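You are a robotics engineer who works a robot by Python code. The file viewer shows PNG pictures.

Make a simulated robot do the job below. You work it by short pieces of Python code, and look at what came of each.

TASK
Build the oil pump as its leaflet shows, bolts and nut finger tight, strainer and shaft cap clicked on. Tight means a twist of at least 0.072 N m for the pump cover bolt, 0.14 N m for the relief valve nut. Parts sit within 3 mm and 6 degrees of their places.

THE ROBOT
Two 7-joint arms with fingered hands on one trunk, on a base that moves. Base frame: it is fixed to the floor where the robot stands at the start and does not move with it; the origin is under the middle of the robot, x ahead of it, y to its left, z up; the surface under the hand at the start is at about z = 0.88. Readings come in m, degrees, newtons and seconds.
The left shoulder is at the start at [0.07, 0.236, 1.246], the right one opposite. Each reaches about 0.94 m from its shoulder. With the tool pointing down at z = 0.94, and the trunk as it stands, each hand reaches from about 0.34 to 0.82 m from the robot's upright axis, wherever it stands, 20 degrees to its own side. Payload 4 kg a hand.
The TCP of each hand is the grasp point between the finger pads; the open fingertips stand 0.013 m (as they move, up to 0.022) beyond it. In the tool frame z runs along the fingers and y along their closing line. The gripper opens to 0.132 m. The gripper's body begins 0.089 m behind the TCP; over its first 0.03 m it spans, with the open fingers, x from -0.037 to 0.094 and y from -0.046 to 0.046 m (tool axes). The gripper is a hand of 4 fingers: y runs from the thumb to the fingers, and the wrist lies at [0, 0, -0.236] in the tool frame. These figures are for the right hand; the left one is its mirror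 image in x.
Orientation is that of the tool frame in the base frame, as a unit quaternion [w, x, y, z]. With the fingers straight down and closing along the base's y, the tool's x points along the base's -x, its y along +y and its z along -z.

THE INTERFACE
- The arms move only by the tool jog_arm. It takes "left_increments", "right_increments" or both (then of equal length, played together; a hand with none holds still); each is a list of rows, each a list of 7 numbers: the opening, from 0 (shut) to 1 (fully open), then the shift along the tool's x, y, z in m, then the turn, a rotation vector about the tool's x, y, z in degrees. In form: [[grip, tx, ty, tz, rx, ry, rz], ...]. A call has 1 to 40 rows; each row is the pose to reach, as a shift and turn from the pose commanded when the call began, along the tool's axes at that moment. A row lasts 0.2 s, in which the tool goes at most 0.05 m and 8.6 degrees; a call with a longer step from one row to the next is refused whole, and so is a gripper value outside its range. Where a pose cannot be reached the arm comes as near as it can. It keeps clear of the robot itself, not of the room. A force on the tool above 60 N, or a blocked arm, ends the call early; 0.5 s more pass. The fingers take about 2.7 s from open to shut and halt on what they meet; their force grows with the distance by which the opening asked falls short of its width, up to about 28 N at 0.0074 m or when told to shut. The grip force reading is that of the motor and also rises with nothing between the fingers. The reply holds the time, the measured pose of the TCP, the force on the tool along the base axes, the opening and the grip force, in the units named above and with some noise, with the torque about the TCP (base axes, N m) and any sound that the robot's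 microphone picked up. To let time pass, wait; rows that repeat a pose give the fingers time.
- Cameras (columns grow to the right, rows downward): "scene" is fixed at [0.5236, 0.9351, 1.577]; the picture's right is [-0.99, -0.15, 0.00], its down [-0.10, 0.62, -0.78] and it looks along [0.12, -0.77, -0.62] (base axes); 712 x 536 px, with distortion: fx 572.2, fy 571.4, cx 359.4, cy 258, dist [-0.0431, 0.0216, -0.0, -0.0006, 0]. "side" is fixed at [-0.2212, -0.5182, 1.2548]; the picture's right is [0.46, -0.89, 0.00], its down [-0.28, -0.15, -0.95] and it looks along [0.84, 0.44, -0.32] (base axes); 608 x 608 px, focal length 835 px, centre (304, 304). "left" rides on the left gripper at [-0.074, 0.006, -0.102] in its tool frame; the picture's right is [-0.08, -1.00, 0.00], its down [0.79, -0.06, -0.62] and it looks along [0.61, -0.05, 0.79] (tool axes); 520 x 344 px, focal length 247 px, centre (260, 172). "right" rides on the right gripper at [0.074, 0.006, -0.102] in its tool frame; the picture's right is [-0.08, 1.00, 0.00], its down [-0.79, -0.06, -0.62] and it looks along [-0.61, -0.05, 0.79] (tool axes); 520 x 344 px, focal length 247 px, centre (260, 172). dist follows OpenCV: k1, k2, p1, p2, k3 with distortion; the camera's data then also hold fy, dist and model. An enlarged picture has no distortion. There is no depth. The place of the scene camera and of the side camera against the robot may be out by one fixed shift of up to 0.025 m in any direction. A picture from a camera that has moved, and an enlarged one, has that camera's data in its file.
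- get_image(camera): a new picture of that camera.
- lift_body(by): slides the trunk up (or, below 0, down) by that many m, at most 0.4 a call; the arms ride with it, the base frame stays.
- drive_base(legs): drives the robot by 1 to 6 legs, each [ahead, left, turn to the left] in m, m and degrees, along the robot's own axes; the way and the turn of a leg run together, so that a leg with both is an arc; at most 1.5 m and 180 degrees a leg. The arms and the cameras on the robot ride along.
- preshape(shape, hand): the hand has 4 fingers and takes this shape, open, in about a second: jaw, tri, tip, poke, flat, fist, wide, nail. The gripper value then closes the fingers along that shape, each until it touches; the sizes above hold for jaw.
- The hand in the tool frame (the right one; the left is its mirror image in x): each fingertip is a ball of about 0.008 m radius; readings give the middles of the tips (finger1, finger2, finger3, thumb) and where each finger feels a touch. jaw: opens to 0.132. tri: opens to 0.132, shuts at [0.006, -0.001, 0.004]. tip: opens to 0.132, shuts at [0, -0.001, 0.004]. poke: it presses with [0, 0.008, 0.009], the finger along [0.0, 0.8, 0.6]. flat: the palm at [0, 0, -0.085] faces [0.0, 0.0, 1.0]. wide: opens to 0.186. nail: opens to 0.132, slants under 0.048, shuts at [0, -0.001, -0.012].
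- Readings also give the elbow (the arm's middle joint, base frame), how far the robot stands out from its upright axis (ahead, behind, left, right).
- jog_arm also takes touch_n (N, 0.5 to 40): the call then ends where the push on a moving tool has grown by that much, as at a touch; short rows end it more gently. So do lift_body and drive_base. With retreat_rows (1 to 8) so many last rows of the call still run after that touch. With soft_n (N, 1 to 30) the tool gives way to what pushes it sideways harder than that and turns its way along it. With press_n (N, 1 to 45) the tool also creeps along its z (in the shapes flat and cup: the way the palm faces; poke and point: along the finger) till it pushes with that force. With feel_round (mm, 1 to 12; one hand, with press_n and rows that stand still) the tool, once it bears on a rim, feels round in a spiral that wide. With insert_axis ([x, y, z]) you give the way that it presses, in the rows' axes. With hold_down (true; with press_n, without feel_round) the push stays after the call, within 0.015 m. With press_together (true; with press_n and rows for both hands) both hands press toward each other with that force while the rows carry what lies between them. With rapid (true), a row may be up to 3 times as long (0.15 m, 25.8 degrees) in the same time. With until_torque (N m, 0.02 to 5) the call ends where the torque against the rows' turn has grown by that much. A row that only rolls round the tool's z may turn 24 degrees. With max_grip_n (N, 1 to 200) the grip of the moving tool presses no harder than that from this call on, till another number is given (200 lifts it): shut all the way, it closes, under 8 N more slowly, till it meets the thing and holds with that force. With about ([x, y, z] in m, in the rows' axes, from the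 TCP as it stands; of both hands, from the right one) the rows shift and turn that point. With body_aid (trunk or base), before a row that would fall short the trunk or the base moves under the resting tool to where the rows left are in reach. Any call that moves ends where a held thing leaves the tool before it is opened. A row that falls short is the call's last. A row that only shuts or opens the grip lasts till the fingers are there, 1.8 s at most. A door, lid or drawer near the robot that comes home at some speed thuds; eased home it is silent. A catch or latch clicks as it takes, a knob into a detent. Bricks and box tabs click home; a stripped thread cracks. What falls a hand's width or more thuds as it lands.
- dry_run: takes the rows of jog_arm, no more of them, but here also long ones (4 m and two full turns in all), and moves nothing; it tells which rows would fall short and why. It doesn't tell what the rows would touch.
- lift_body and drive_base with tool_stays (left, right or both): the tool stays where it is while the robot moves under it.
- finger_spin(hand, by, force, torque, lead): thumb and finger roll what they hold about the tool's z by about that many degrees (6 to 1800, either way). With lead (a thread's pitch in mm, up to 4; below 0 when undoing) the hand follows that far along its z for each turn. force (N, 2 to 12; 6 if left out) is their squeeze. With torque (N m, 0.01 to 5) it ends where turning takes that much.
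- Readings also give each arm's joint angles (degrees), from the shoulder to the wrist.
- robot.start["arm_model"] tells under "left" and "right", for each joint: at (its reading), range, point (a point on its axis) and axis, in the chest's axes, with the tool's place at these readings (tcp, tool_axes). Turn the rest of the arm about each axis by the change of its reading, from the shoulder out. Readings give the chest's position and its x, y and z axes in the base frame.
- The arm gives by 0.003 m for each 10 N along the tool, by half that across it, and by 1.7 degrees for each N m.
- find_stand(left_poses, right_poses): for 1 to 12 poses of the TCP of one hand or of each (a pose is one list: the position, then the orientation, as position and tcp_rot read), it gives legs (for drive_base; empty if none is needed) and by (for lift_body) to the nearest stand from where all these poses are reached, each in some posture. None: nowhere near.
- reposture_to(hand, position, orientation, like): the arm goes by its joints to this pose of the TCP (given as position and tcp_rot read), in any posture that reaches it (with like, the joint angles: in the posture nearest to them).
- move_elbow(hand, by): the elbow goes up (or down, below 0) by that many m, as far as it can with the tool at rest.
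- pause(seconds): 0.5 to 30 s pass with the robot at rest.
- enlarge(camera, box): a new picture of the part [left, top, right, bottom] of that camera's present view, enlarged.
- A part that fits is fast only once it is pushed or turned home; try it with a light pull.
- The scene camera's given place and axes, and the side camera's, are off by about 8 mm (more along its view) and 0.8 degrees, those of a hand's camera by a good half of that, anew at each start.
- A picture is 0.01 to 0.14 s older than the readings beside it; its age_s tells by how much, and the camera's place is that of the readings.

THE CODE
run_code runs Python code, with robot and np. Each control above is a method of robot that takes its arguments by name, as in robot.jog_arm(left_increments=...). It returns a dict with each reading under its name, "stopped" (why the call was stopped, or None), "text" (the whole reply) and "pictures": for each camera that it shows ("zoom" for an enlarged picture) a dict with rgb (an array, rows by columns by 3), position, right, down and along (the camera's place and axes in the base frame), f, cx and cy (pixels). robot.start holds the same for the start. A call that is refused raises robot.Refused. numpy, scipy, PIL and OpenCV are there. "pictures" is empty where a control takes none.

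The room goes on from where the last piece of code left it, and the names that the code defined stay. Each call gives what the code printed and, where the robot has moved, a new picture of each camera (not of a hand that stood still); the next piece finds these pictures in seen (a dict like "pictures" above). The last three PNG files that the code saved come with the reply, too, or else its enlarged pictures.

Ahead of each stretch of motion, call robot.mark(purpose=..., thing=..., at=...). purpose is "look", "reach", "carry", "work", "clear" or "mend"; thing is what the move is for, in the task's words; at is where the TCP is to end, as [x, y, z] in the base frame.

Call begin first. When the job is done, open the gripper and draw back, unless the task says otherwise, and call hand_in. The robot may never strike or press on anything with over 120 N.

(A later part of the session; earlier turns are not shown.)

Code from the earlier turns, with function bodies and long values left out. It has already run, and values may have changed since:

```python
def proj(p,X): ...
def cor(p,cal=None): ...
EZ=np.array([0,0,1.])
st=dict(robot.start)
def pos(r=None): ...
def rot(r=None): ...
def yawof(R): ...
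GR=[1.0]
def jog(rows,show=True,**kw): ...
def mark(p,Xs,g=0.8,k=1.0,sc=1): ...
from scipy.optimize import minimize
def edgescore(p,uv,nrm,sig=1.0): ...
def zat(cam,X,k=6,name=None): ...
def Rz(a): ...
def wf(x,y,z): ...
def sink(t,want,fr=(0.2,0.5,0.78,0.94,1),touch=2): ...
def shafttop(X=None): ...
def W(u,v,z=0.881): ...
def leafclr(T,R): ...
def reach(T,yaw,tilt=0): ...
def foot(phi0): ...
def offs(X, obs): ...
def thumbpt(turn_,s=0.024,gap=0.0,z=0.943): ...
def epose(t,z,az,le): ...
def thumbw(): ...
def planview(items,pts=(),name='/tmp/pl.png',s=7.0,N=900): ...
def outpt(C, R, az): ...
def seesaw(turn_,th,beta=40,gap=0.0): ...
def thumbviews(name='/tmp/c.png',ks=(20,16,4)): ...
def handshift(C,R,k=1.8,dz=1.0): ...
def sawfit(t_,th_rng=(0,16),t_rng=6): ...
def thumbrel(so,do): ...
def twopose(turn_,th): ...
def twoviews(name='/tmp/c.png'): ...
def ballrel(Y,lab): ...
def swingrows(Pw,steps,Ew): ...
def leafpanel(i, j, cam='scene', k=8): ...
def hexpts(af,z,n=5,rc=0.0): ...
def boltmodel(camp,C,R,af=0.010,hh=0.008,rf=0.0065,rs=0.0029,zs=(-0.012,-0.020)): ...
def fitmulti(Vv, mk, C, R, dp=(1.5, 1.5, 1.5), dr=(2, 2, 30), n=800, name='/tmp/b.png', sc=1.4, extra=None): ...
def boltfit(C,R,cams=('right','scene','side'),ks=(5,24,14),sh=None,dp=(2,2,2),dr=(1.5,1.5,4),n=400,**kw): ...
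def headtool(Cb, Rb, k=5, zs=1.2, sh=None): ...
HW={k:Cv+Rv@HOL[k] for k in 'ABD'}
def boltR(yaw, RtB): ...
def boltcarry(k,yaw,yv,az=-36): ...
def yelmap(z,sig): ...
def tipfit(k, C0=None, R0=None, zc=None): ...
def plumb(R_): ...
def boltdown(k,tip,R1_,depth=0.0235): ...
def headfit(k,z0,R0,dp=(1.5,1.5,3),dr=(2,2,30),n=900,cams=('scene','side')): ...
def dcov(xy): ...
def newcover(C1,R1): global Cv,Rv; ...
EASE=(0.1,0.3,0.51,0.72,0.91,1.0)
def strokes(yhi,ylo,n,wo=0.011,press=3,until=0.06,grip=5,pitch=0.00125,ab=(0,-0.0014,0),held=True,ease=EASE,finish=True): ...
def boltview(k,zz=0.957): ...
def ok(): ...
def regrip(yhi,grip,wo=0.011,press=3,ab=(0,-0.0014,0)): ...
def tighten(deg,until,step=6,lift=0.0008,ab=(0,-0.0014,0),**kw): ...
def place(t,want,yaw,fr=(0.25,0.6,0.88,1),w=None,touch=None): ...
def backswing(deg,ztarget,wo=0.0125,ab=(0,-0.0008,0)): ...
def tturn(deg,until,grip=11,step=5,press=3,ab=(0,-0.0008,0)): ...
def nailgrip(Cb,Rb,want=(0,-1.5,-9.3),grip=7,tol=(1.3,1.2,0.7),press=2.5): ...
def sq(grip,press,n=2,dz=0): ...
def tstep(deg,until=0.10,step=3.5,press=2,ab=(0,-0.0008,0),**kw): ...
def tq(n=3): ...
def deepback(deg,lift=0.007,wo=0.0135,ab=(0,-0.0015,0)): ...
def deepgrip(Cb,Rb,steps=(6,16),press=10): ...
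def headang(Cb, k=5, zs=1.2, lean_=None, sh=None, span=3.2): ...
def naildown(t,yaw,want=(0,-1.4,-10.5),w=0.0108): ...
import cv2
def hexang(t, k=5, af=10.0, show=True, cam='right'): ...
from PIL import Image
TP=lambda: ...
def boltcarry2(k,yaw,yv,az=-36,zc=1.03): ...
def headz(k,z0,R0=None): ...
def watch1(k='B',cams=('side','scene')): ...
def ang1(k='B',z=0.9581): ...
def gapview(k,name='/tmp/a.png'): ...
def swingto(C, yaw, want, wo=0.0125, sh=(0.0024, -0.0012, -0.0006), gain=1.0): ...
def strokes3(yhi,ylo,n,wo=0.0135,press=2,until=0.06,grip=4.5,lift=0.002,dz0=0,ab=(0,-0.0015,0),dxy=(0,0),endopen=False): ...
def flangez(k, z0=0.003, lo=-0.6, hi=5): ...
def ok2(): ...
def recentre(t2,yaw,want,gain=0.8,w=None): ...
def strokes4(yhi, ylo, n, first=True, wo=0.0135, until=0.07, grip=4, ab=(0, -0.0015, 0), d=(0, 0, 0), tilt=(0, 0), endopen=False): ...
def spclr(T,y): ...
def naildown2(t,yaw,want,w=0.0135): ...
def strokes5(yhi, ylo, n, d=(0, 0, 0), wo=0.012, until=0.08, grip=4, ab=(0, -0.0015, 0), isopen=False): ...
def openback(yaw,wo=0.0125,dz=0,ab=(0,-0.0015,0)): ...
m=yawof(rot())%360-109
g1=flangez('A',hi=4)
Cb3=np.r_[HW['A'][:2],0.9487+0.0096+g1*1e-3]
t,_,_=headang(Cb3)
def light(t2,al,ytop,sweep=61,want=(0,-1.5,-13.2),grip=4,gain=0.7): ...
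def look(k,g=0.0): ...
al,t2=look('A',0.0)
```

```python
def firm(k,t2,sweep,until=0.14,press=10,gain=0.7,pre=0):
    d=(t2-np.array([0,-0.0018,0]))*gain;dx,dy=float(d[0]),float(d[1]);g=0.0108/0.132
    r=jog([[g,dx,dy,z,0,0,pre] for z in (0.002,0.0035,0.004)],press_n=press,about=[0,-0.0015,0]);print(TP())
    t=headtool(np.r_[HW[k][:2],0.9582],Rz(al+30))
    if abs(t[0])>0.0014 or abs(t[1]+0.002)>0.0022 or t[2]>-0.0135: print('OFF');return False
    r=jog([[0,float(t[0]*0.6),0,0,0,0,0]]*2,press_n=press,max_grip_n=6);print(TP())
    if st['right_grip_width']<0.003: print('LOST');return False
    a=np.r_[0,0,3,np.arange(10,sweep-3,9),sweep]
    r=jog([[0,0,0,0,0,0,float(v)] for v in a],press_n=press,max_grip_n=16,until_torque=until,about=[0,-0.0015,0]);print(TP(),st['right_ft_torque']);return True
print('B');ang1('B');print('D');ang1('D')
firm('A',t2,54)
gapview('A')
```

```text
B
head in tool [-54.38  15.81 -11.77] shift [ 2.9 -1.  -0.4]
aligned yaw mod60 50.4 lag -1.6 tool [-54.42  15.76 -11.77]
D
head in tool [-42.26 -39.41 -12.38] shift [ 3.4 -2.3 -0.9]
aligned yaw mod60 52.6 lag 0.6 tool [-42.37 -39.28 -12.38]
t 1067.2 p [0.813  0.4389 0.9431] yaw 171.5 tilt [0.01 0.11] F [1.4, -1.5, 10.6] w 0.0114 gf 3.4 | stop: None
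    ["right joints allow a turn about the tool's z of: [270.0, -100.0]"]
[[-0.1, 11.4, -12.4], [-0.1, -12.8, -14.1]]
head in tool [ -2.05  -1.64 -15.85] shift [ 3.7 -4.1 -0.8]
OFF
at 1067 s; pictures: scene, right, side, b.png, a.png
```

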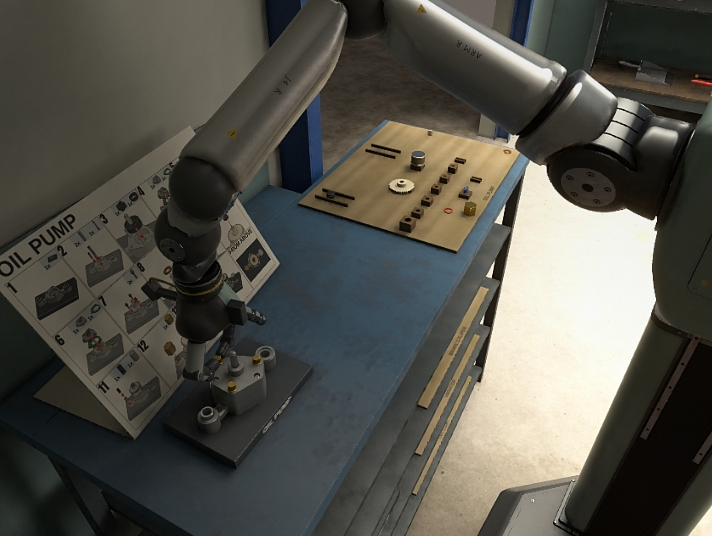

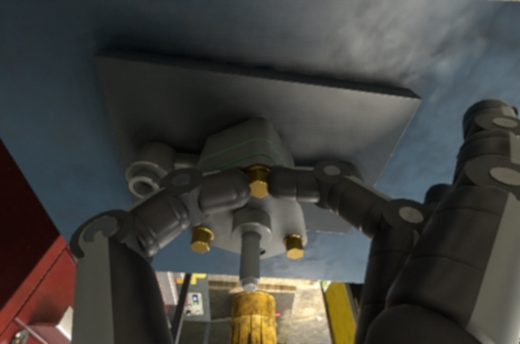

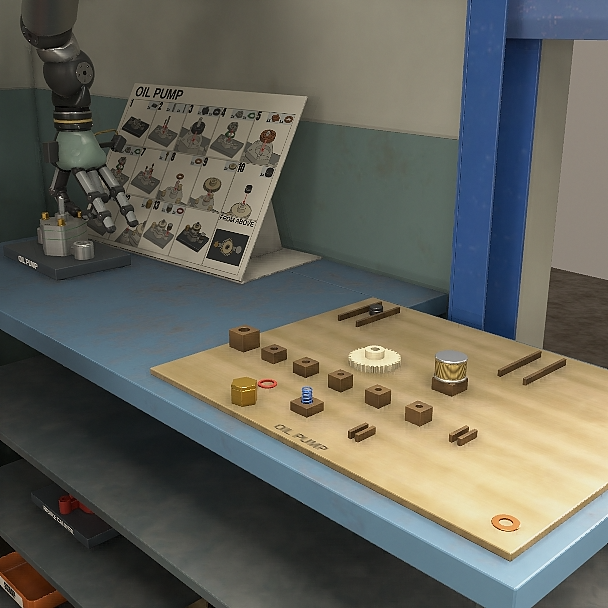

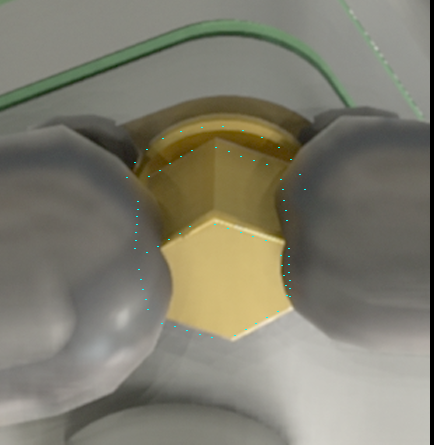

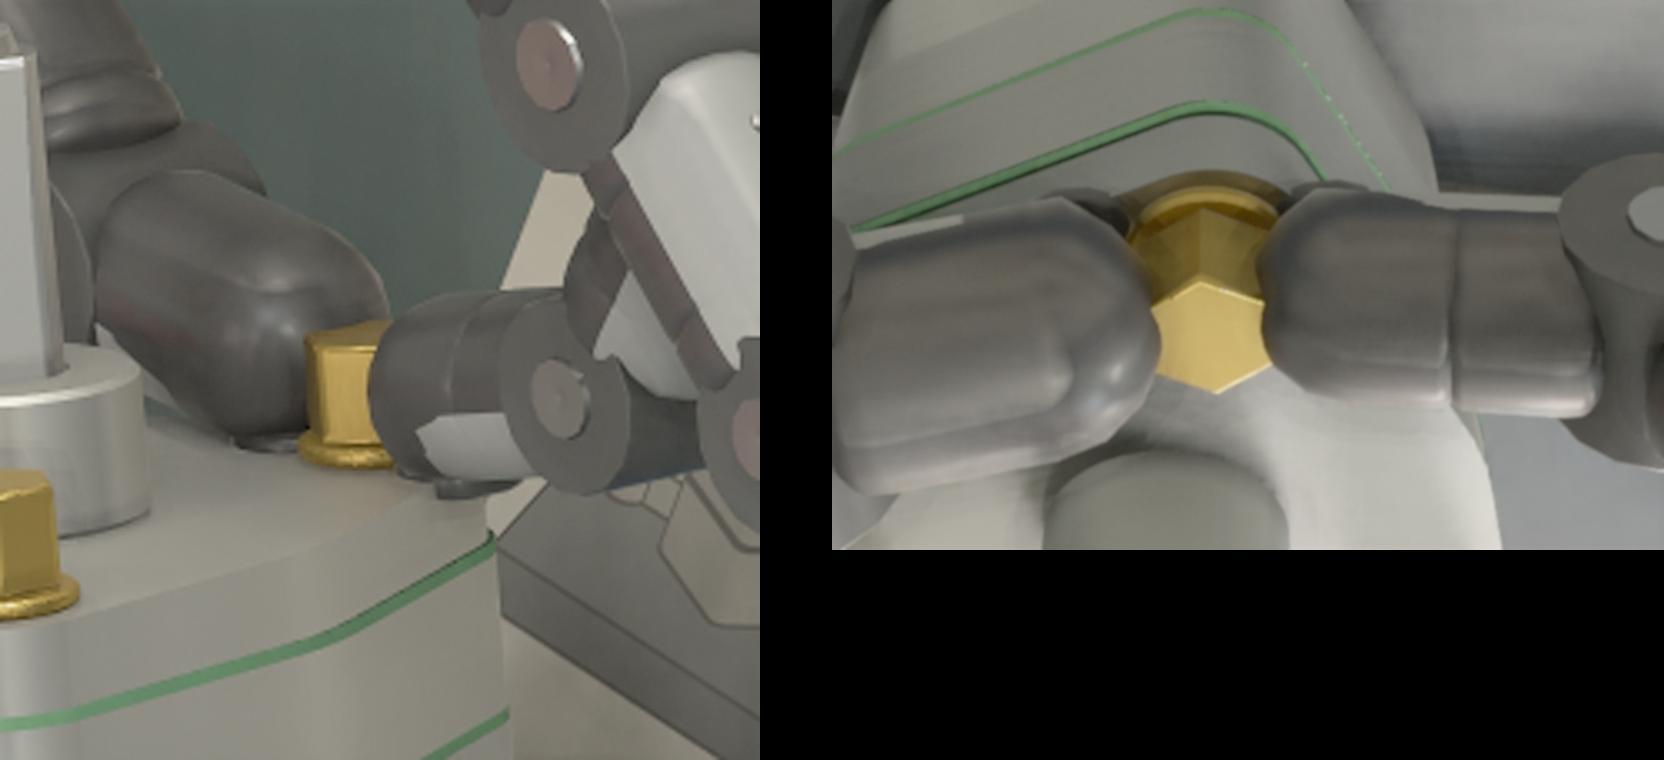

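```python
r=jog([[GR[0],-0.0016,0,0,0,0,0],[0,-0.0016,0,0,0,0,0],[0,-0.0016,0,0,0,0,0]],press_n=10,max_grip_n=6);print(TP(),st.get('right_touch'),st['right_ft_torque'])
t=headtool(np.r_[HW['A'][:2],0.9582],Rz(al+30))
gapview('A')
```

```text
t 1068.3 p [0.8102 0.4391 0.9398] yaw 171.7 tilt [-0.22  0.13] F [0.5, -0.1, 10.0] w 0.0064 gf 5.7 | stop: None
    ['left_mean force: [-0.26, 0.09, -0.51]', 'right_mean force: [0.84, -0.26, 8.65]', "right joints allow a turn about the tool's z of: [270.0, -100.0]"]
[[-0.2, 7.6, -14.1], [0.4, -10.5, -16.2]] None [0.1, 0.08, 0.01]
head in tool [  3.75  -3.06 -19.08] shift [ 0.5 -4.8 -0.7]
at 1068 s; pictures: scene, right, side, b.png, a.png
```

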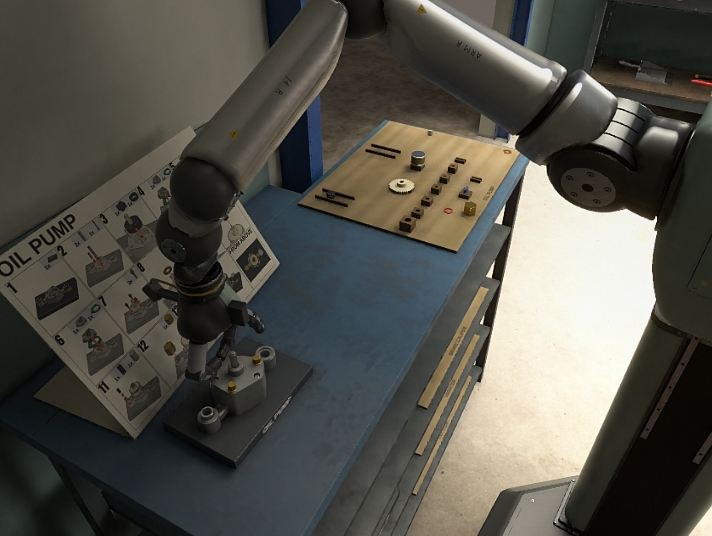

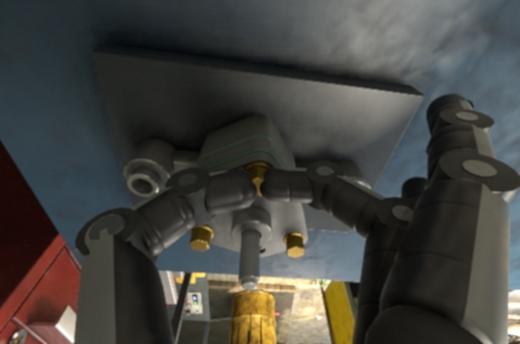

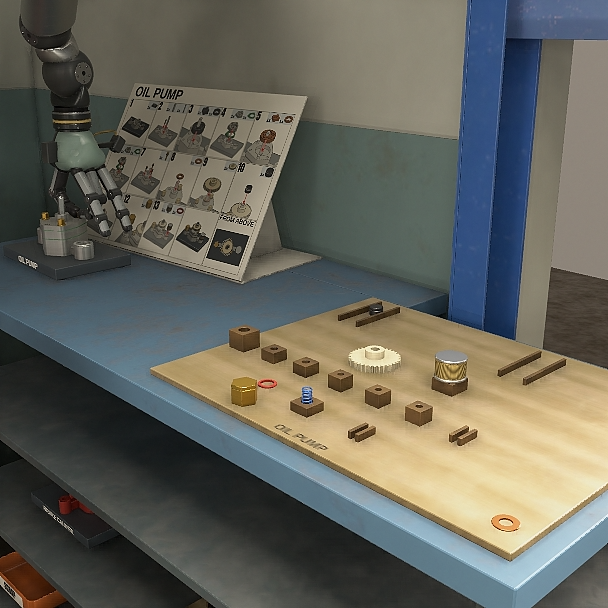

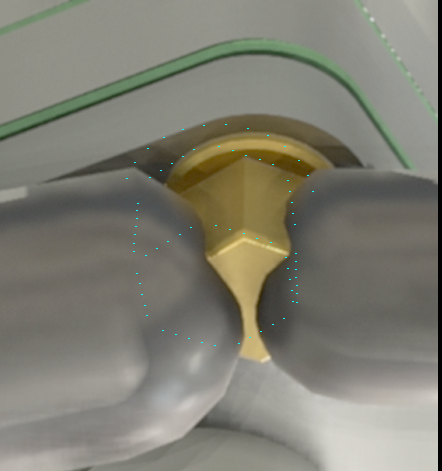

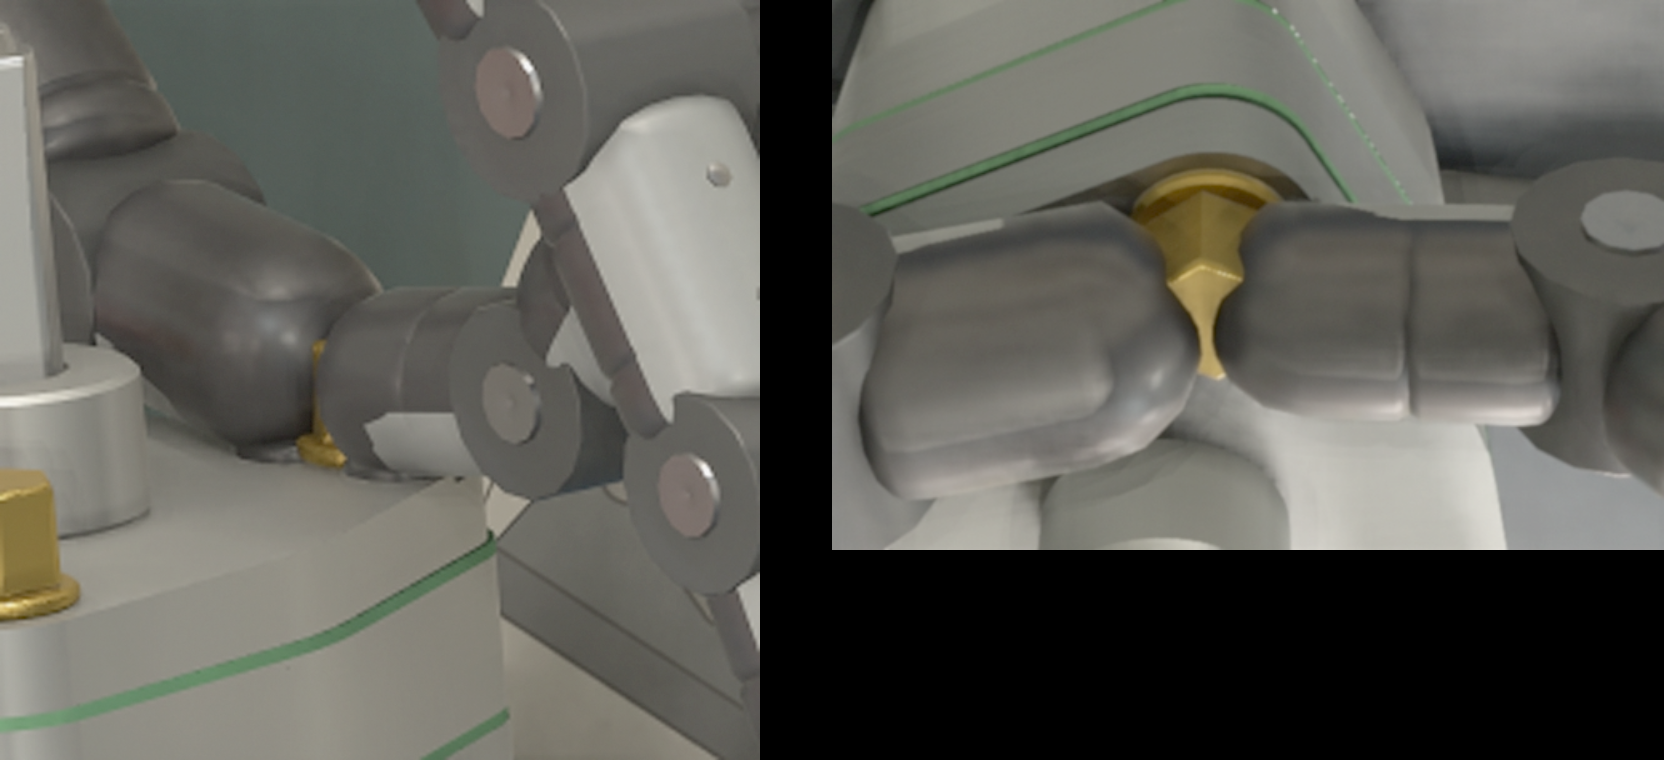

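```python
def heldhead(k,z=0.9582,R=None):
    # head's place in the tool frame while the pads hide its sides: near edges and flange only
    C0=np.r_[HW[k][:2],z]-[0.0028,-0.0025,-0.0007];zi=zat('right',C0-[0,0,0.004],5);q=cor(zi);R0_=rot();ex,ey=R0_[:,0],R0_[:,1]
    def model(C,a):
        ca=np.radians(np.linspace(-32,32,9));o=np.cos(ca)[:,None]*ex+np.sin(ca)[:,None]*ey;X=[C-EZ*0.0089+o*0.0065];N=[o]
        v=Rz(a)@ex*0.0056
        for sg in (1,-1):
            e=Rz(a+120*sg)@ex;s=np.linspace(0.0004,0.0022,5)[:,None];X.append(C+v+e*s);N.append(np.tile(Rz(a+30*sg)@ex,(5,1)))
        s=np.linspace(0.001,0.007,7)[:,None];X.append(C+v*1.03-EZ*s);N.append(np.tile(Rz(a)@ey,(7,1)))
        X=np.vstack(X);uv=proj(q,X);nn=proj(q,X+np.vstack(N)*1e-4)-uv;return uv,nn/np.linalg.norm(nn,axis=1)[:,None]
    f=lambda x,sig:-edgescore(zi,*model(C0+np.r_[x[:2]*1e-3,0],x[2]*5),sig).mean()
    g=np.arange(-4,4.1,0.4);cs=sorted(([i,j,a] for i in g for j in g for a in (-2,0,2)),key=lambda x:f(np.array(x),2))[:4]
    o=min((minimize(f,np.array(c,float),args=(1.3,),method='Nelder-Mead',options=dict(initial_simplex=np.array(c)+np.vstack([np.zeros(3),np.diag([.2,.2,1])]))) for c in cs),key=lambda o:o.fun)
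    C1=C0+np.r_[o.x[:2]*1e-3,0];im=mark(zi,[],0.6,sc=1.5)
    for u,v in model(C1,o.x[2]*5)[0]*1.5-0.5: cv2.circle(im,(int(round(u)),int(round(v))),1,(255,0,255),-1)
    Image.fromarray(im).save('/tmp/b.png');t=R0_.T@(C1-pos());print('held head',(t*1e3).round(2),'lag %.1f'%(o.x[2]*5));return t
t=heldhead('A')
```

```text
held head [  2.88  -0.68 -19.11] lag 1.3
at 1068 s; pictures: b.png
```

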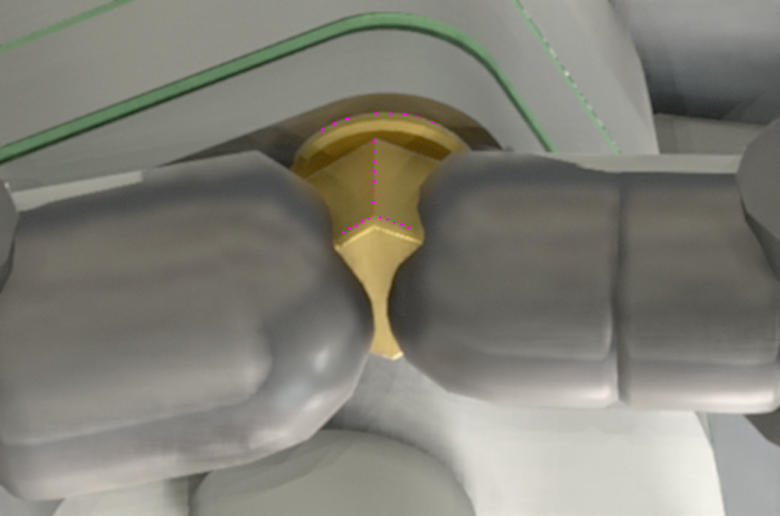

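```python
r=jog([[0,0.0015,0.0003,0,0,0,0]]*2,press_n=9,max_grip_n=6);print(TP(),st.get('right_touch'),st['right_ft_torque'])
t=heldhead('A')
```

```text
t 1069.2 p [0.8117 0.4376 0.9409] yaw 171.7 tilt [-0.11  0.01] F [-0.9, 0.6, 9.7] w 0.0053 gf 6.6 | stop: None
    ["right joints allow a turn about the tool's z of: [270.0, -100.0]"]
[[0.3, 5.6, -14.1], [0.2, -9.6, -16.1]] None [-0.05, 0.04, -0.01]
held head [  1.31  -1.24 -18.  ] lag 0.7
at 1070 s; pictures: scene, side, b.png
```

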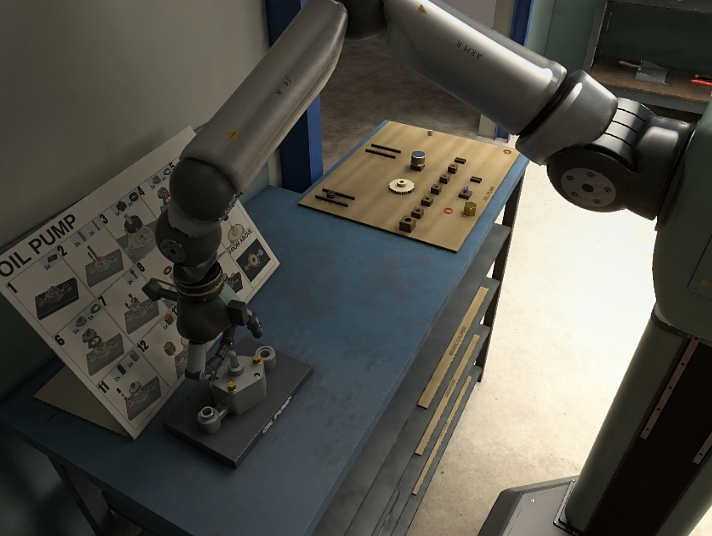

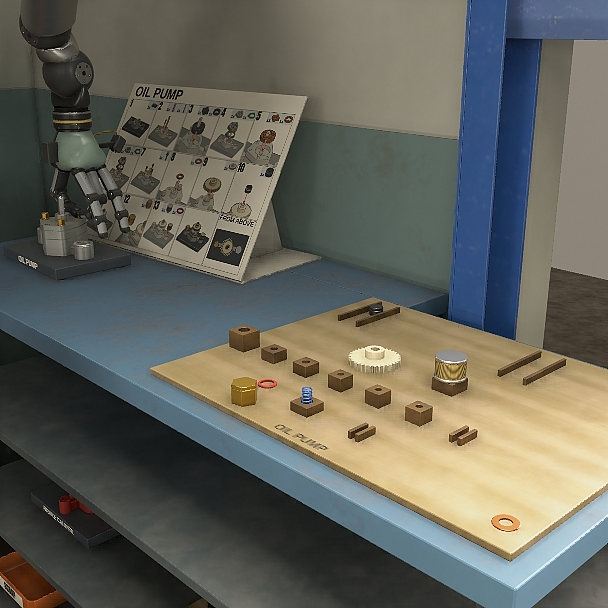

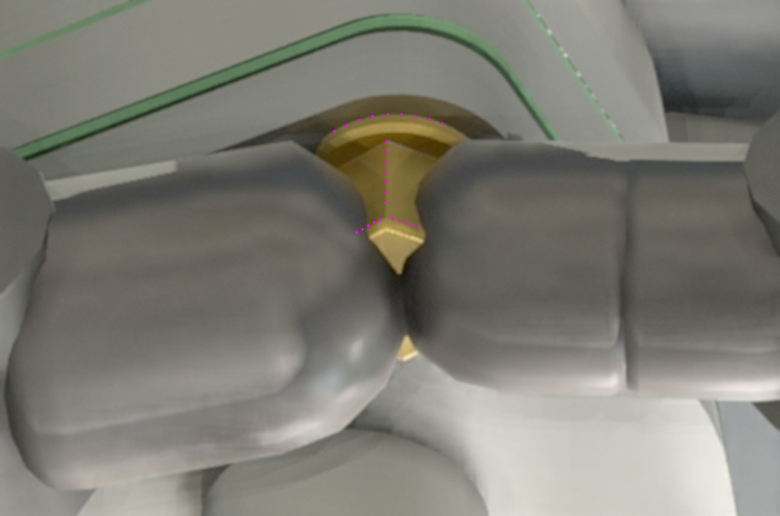

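```python
def twist(sweep,until=0.14,press=9,dx=0,grip=16):
    a=np.r_[0,0,3,np.arange(10,sweep-3,8),sweep]
    r=jog([[0,dx,0,0,0,0,float(v)] for v in a],press_n=press,max_grip_n=grip,until_torque=until,about=[0,-0.0015,0]);print(TP(),st['right_ft_torque']);return r
twist(52,dx=0.0005)
t=heldhead('A');gapview('A')
```

```text
t 1072.9 p [0.811  0.4385 0.9404] yaw 120.1 tilt [-0.11 -0.2 ] F [1.0, 0.9, 6.8] w 0.0048 gf 16.0 | stop: None
    ["right joints allow a turn about the tool's z of: [220.0, -150.0]"]
[[0.3, 5.6, -14.1], [-0.6, -7.7, -16.3]] [-0.15, 0.15, 0.0]
held head [  0.14  -1.47 -18.5 ] lag -19.4
at 1076 s; pictures: scene, right, side, b.png, a.png
```

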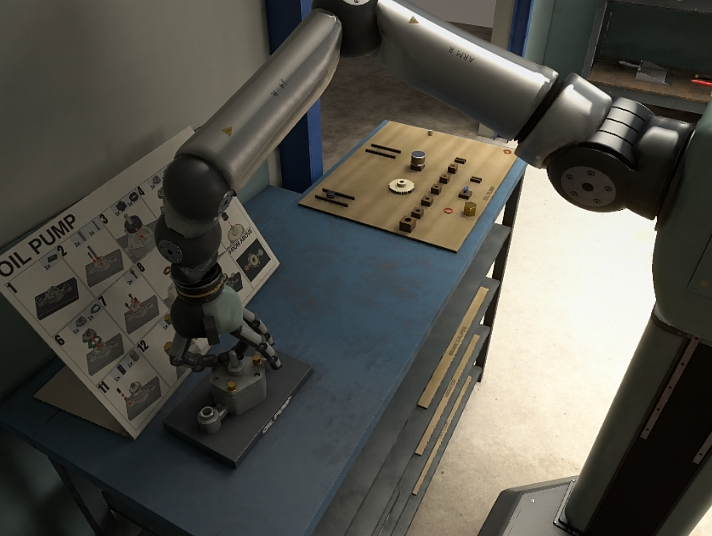

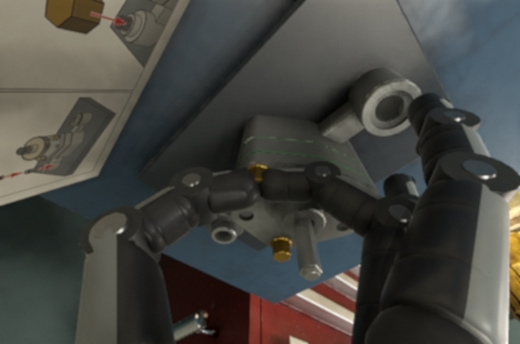

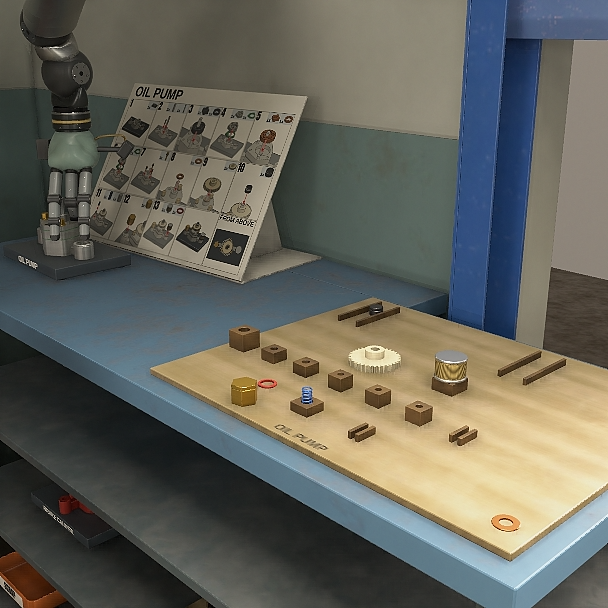

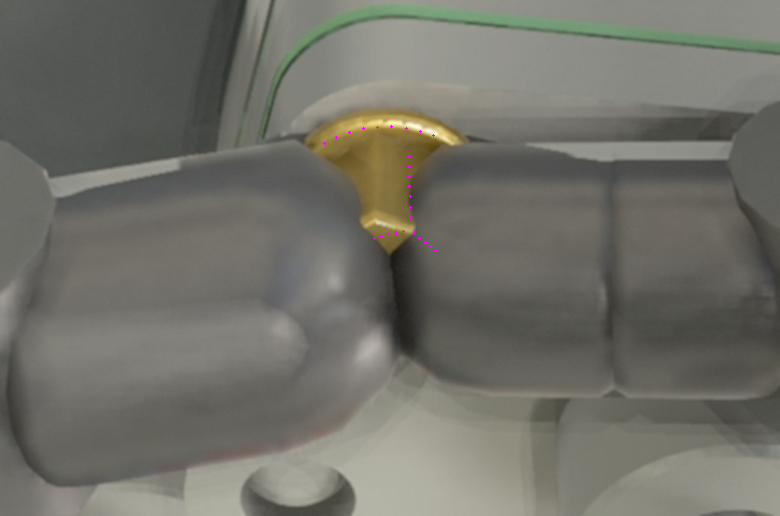

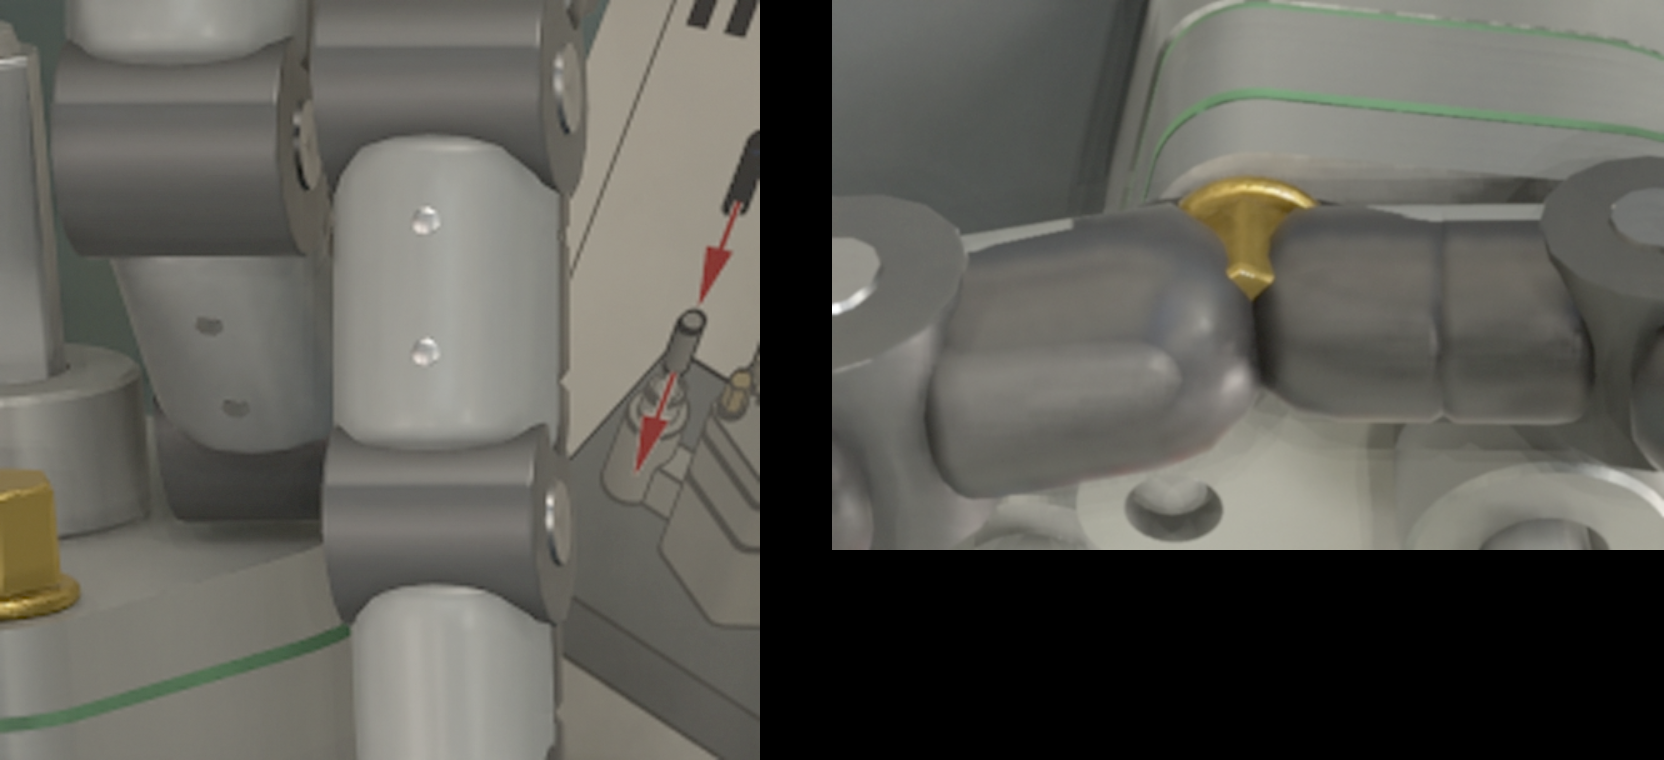

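```python
openback(180,dz=-0.0065,wo=0.0125)
al,t2=look('A',-0.1);flangez('A',hi=3);print('B');ang1('B');print('D');ang1('D')
```

```text
t 1082.5 p [0.8135 0.4387 0.9445] yaw 180.0 tilt [ 0.11 -0.34] F [1.7, 1.1, 4.7] w 0.0127 gf 0.0 | stop: None
    ["right joints allow a turn about the tool's z of: [280.0, -90.0]"]
head in tool [ -1.65  -0.61 -14.53] shift [ 3.1 -2.7 -0.8] aligned yaw mod60 1.7 lag 1.7 score 0.41
aligned yaw mod60 58.1 lag -1.9 tool [ -1.72  -0.57 -14.53]
gap A -0.1 side -0.4 score -0.107
B
head in tool [-56.9    8.64 -14.57] shift [ 3.4 -1.8 -0.9]
aligned yaw mod60 51.3 lag -8.7 tool [-56.84   8.65 -14.57]
D
head in tool [-38.48 -44.34 -14.49] shift [ 5.3 -3.1 -0.5]
aligned yaw mod60 53.0 lag -7.0 tool [-38.51 -44.3  -14.49]
at 1083 s; pictures: scene, right, side, b.png
```

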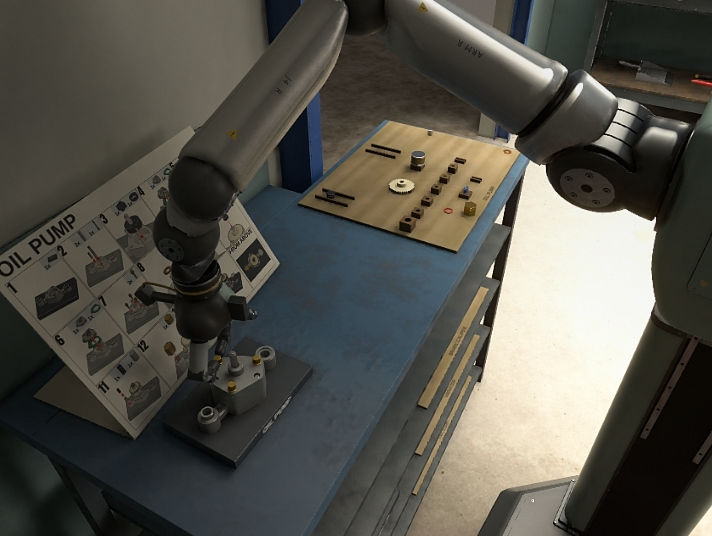

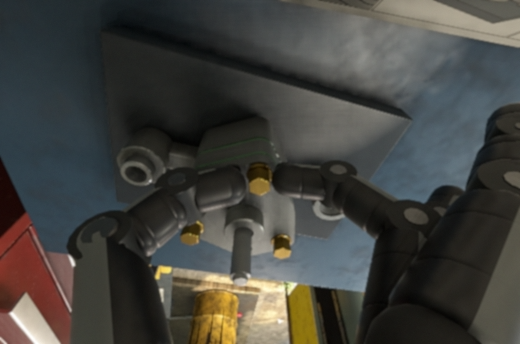

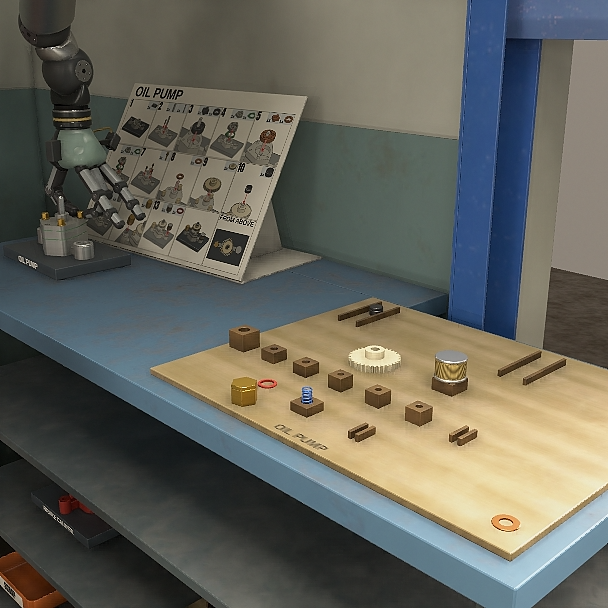

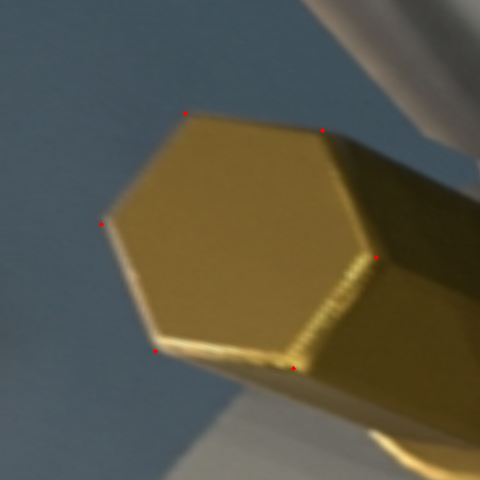

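```python
def grab(k,t2,gx=0.6,gy=0.6,press=9.5,pre=0):
    dx,dy=float(t2[0]*gx),float((t2[1]+0.0015)*gy);g=0.0108/0.132
    r=jog([[g,dx,dy,0.002,0,0,pre],[g,dx,dy,0.003,0,0,pre],[0,dx,dy,0.003,0,0,pre],[0,dx,dy,0.003,0,0,pre]],press_n=press,max_grip_n=6,about=[0,-0.0015,0]);print(TP(),st['right_ft_torque'])
    return heldhead(k)
t=grab('A',t2,pre=1.5)
if abs(t[0]-0.0004)<0.0016 and st['right_grip_width']>0.003 and t[2]<-0.015:
    twist(54,dx=float((t[0]-0.0004)*0.5))
gapview('A')
```

```text
t 1084.3 p [0.8109 0.4389 0.9412] yaw 178.6 tilt [ 0.11 -0.23] F [-0.9, 0.8, 12.0] w 0.0056 gf 6.0 | stop: None
    ['left_mean force: [-0.04, -0.02, 0.03]', 'right_mean force: [-0.02, 0.5, 9.23]', "right joints allow a turn about the tool's z of: [280.0, -100.0]"]
[[0.1, 7.4, -14.2], [-0.2, -8.8, -15.8]] [-0.06, 0.09, -0.02]
held head [  0.14  -0.97 -17.7 ] lag 2.5
t 1088.7 p [0.8101 0.4393 0.9416] yaw 124.6 tilt [-0.01 -0.26] F [2.3, 2.2, 9.1] w 0.0039 gf 16.1 | stop: None
    ["right joints allow a turn about the tool's z of: [220.0, -150.0]"]
[[-0.2, 5.4, -14.4], [-0.2, -8.8, -15.8]] [-0.04, 0.06, 0.04]
at 1090 s; pictures: scene, right, side, b.png, a.png
```

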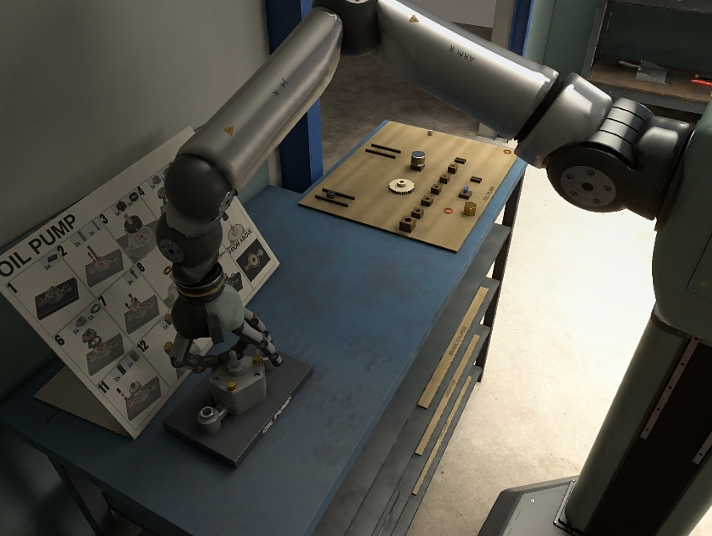

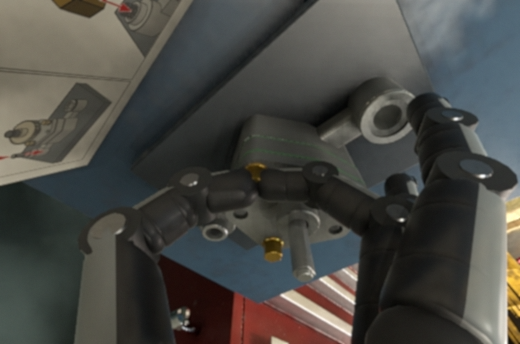

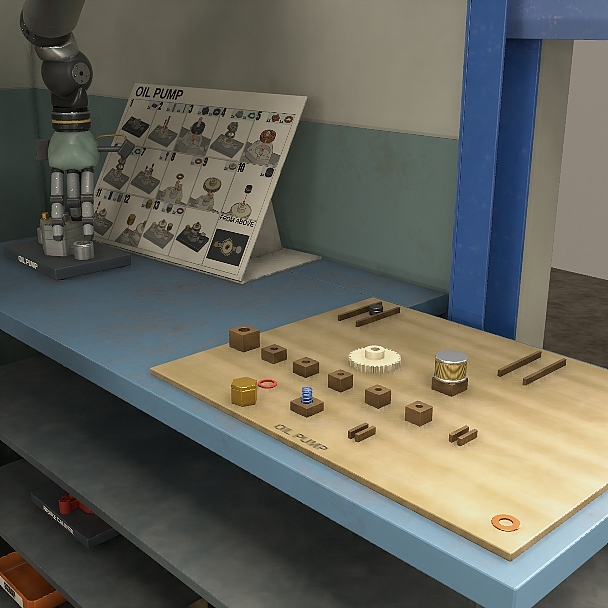

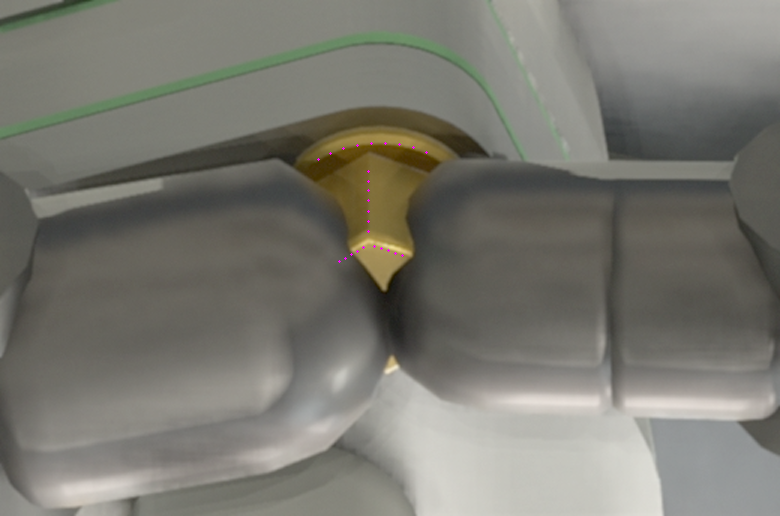

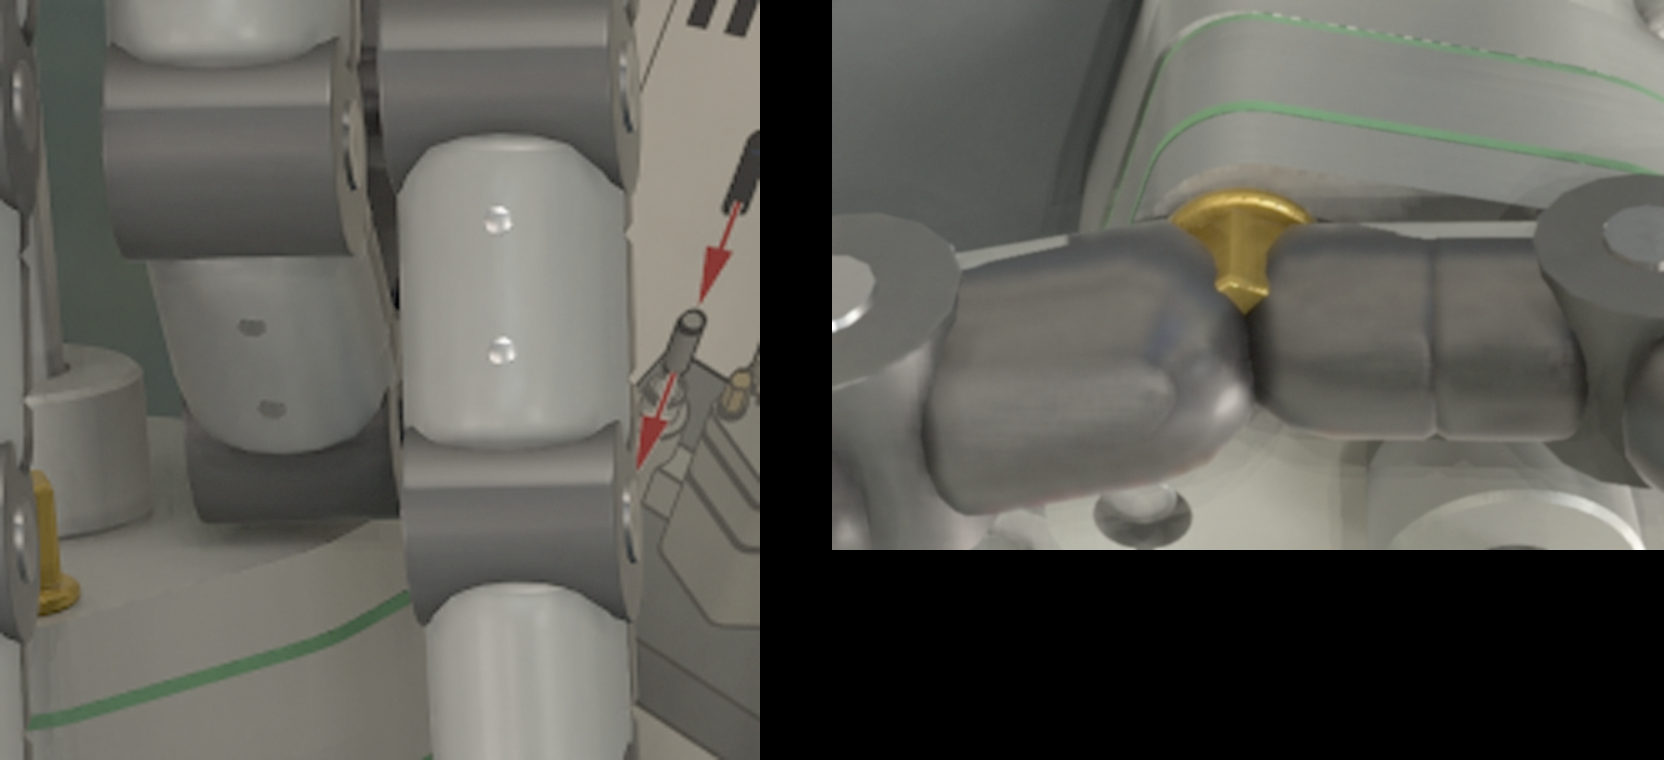

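```python
openback(188,dz=-0.0075,wo=0.0125)
al,t2=look('A',-0.2);flangez('A',hi=3,lo=-1);print('B');ang1('B')
```

```text
t 1094.6 p [0.8125 0.4374 0.9438] yaw -172.2 tilt [-0.21 -0.24] F [-0.2, 0.6, 2.0] w 0.0127 gf 0.1 | stop: None
    ["right joints allow a turn about the tool's z of: [290.0, -90.0]"]
head in tool [  0.88  -1.34 -14.71] shift [ 1.7 -2.2 -0.4] aligned yaw mod60 2.5 lag -5.3 score 0.43
aligned yaw mod60 5.8 lag -2.0 tool [  0.9   -1.18 -14.71]
gap A -0.2 side -0.5 score -0.124
B
head in tool [-54.02   0.3  -14.93] shift [ 0.9 -1.5 -0.9]
aligned yaw mod60 49.7 lag -18.1 tool [-53.79   0.4  -14.93]
at 1095 s; pictures: scene, right, side, b.png
```

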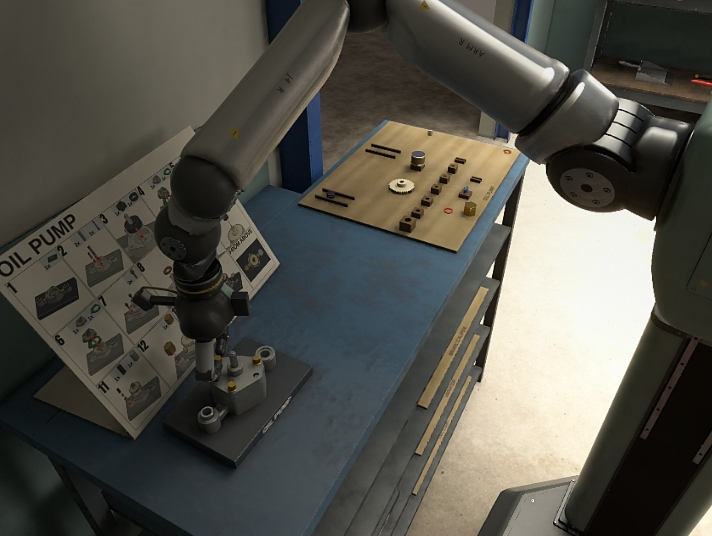

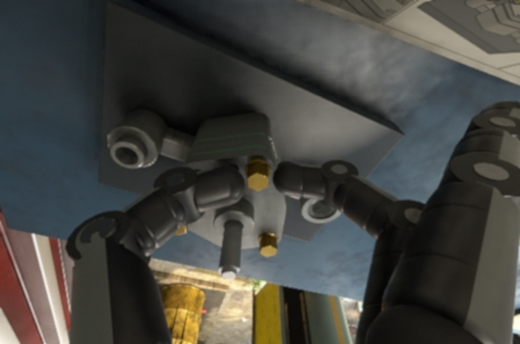

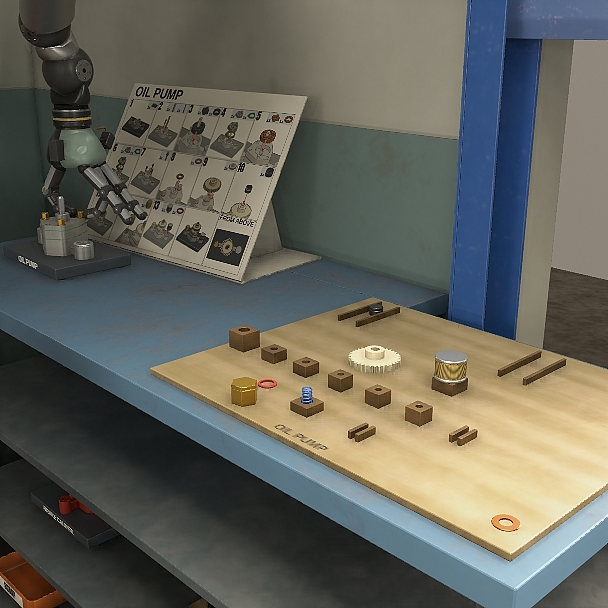

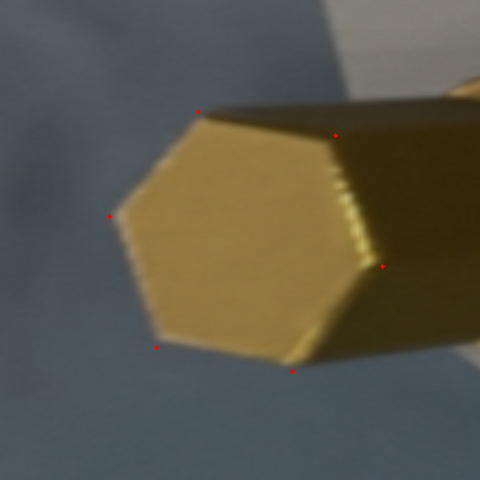

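```python
t=grab('A',t2,pre=2)
if abs(t[0]-0.0004)<0.0018 and st['right_grip_width']>0.003 and t[2]<-0.015:
    twist(60,dx=float((t[0]-0.0004)*0.5))
gapview('A')
```

```text
t 1095.9 p [0.8122 0.4386 0.9417] yaw -174.0 tilt [-0.11 -0.12] F [-1.8, 1.9, 9.2] w 0.0096 gf 5.1 | stop: None
    ['left_mean force: [0.3, 0.06, 0.3]', 'right_mean force: [-0.6, 1.08, 8.6]', 'right_touch: [-, [-0.0035, 0.0104, -0.0033], -, [-0.0005, -0.0094, -0.0059]]', "right joints allow a turn about the tool's z of: [290.0, -90.0]"]
[[-0.4, 14.8, -9.7], [0.2, -10.2, -13.8]] [0.12, 0.07, 0.12]
held head [ -3.39   1.74 -17.19] lag -15.1
at 1099 s; pictures: scene, right, side, b.png, a.png
```

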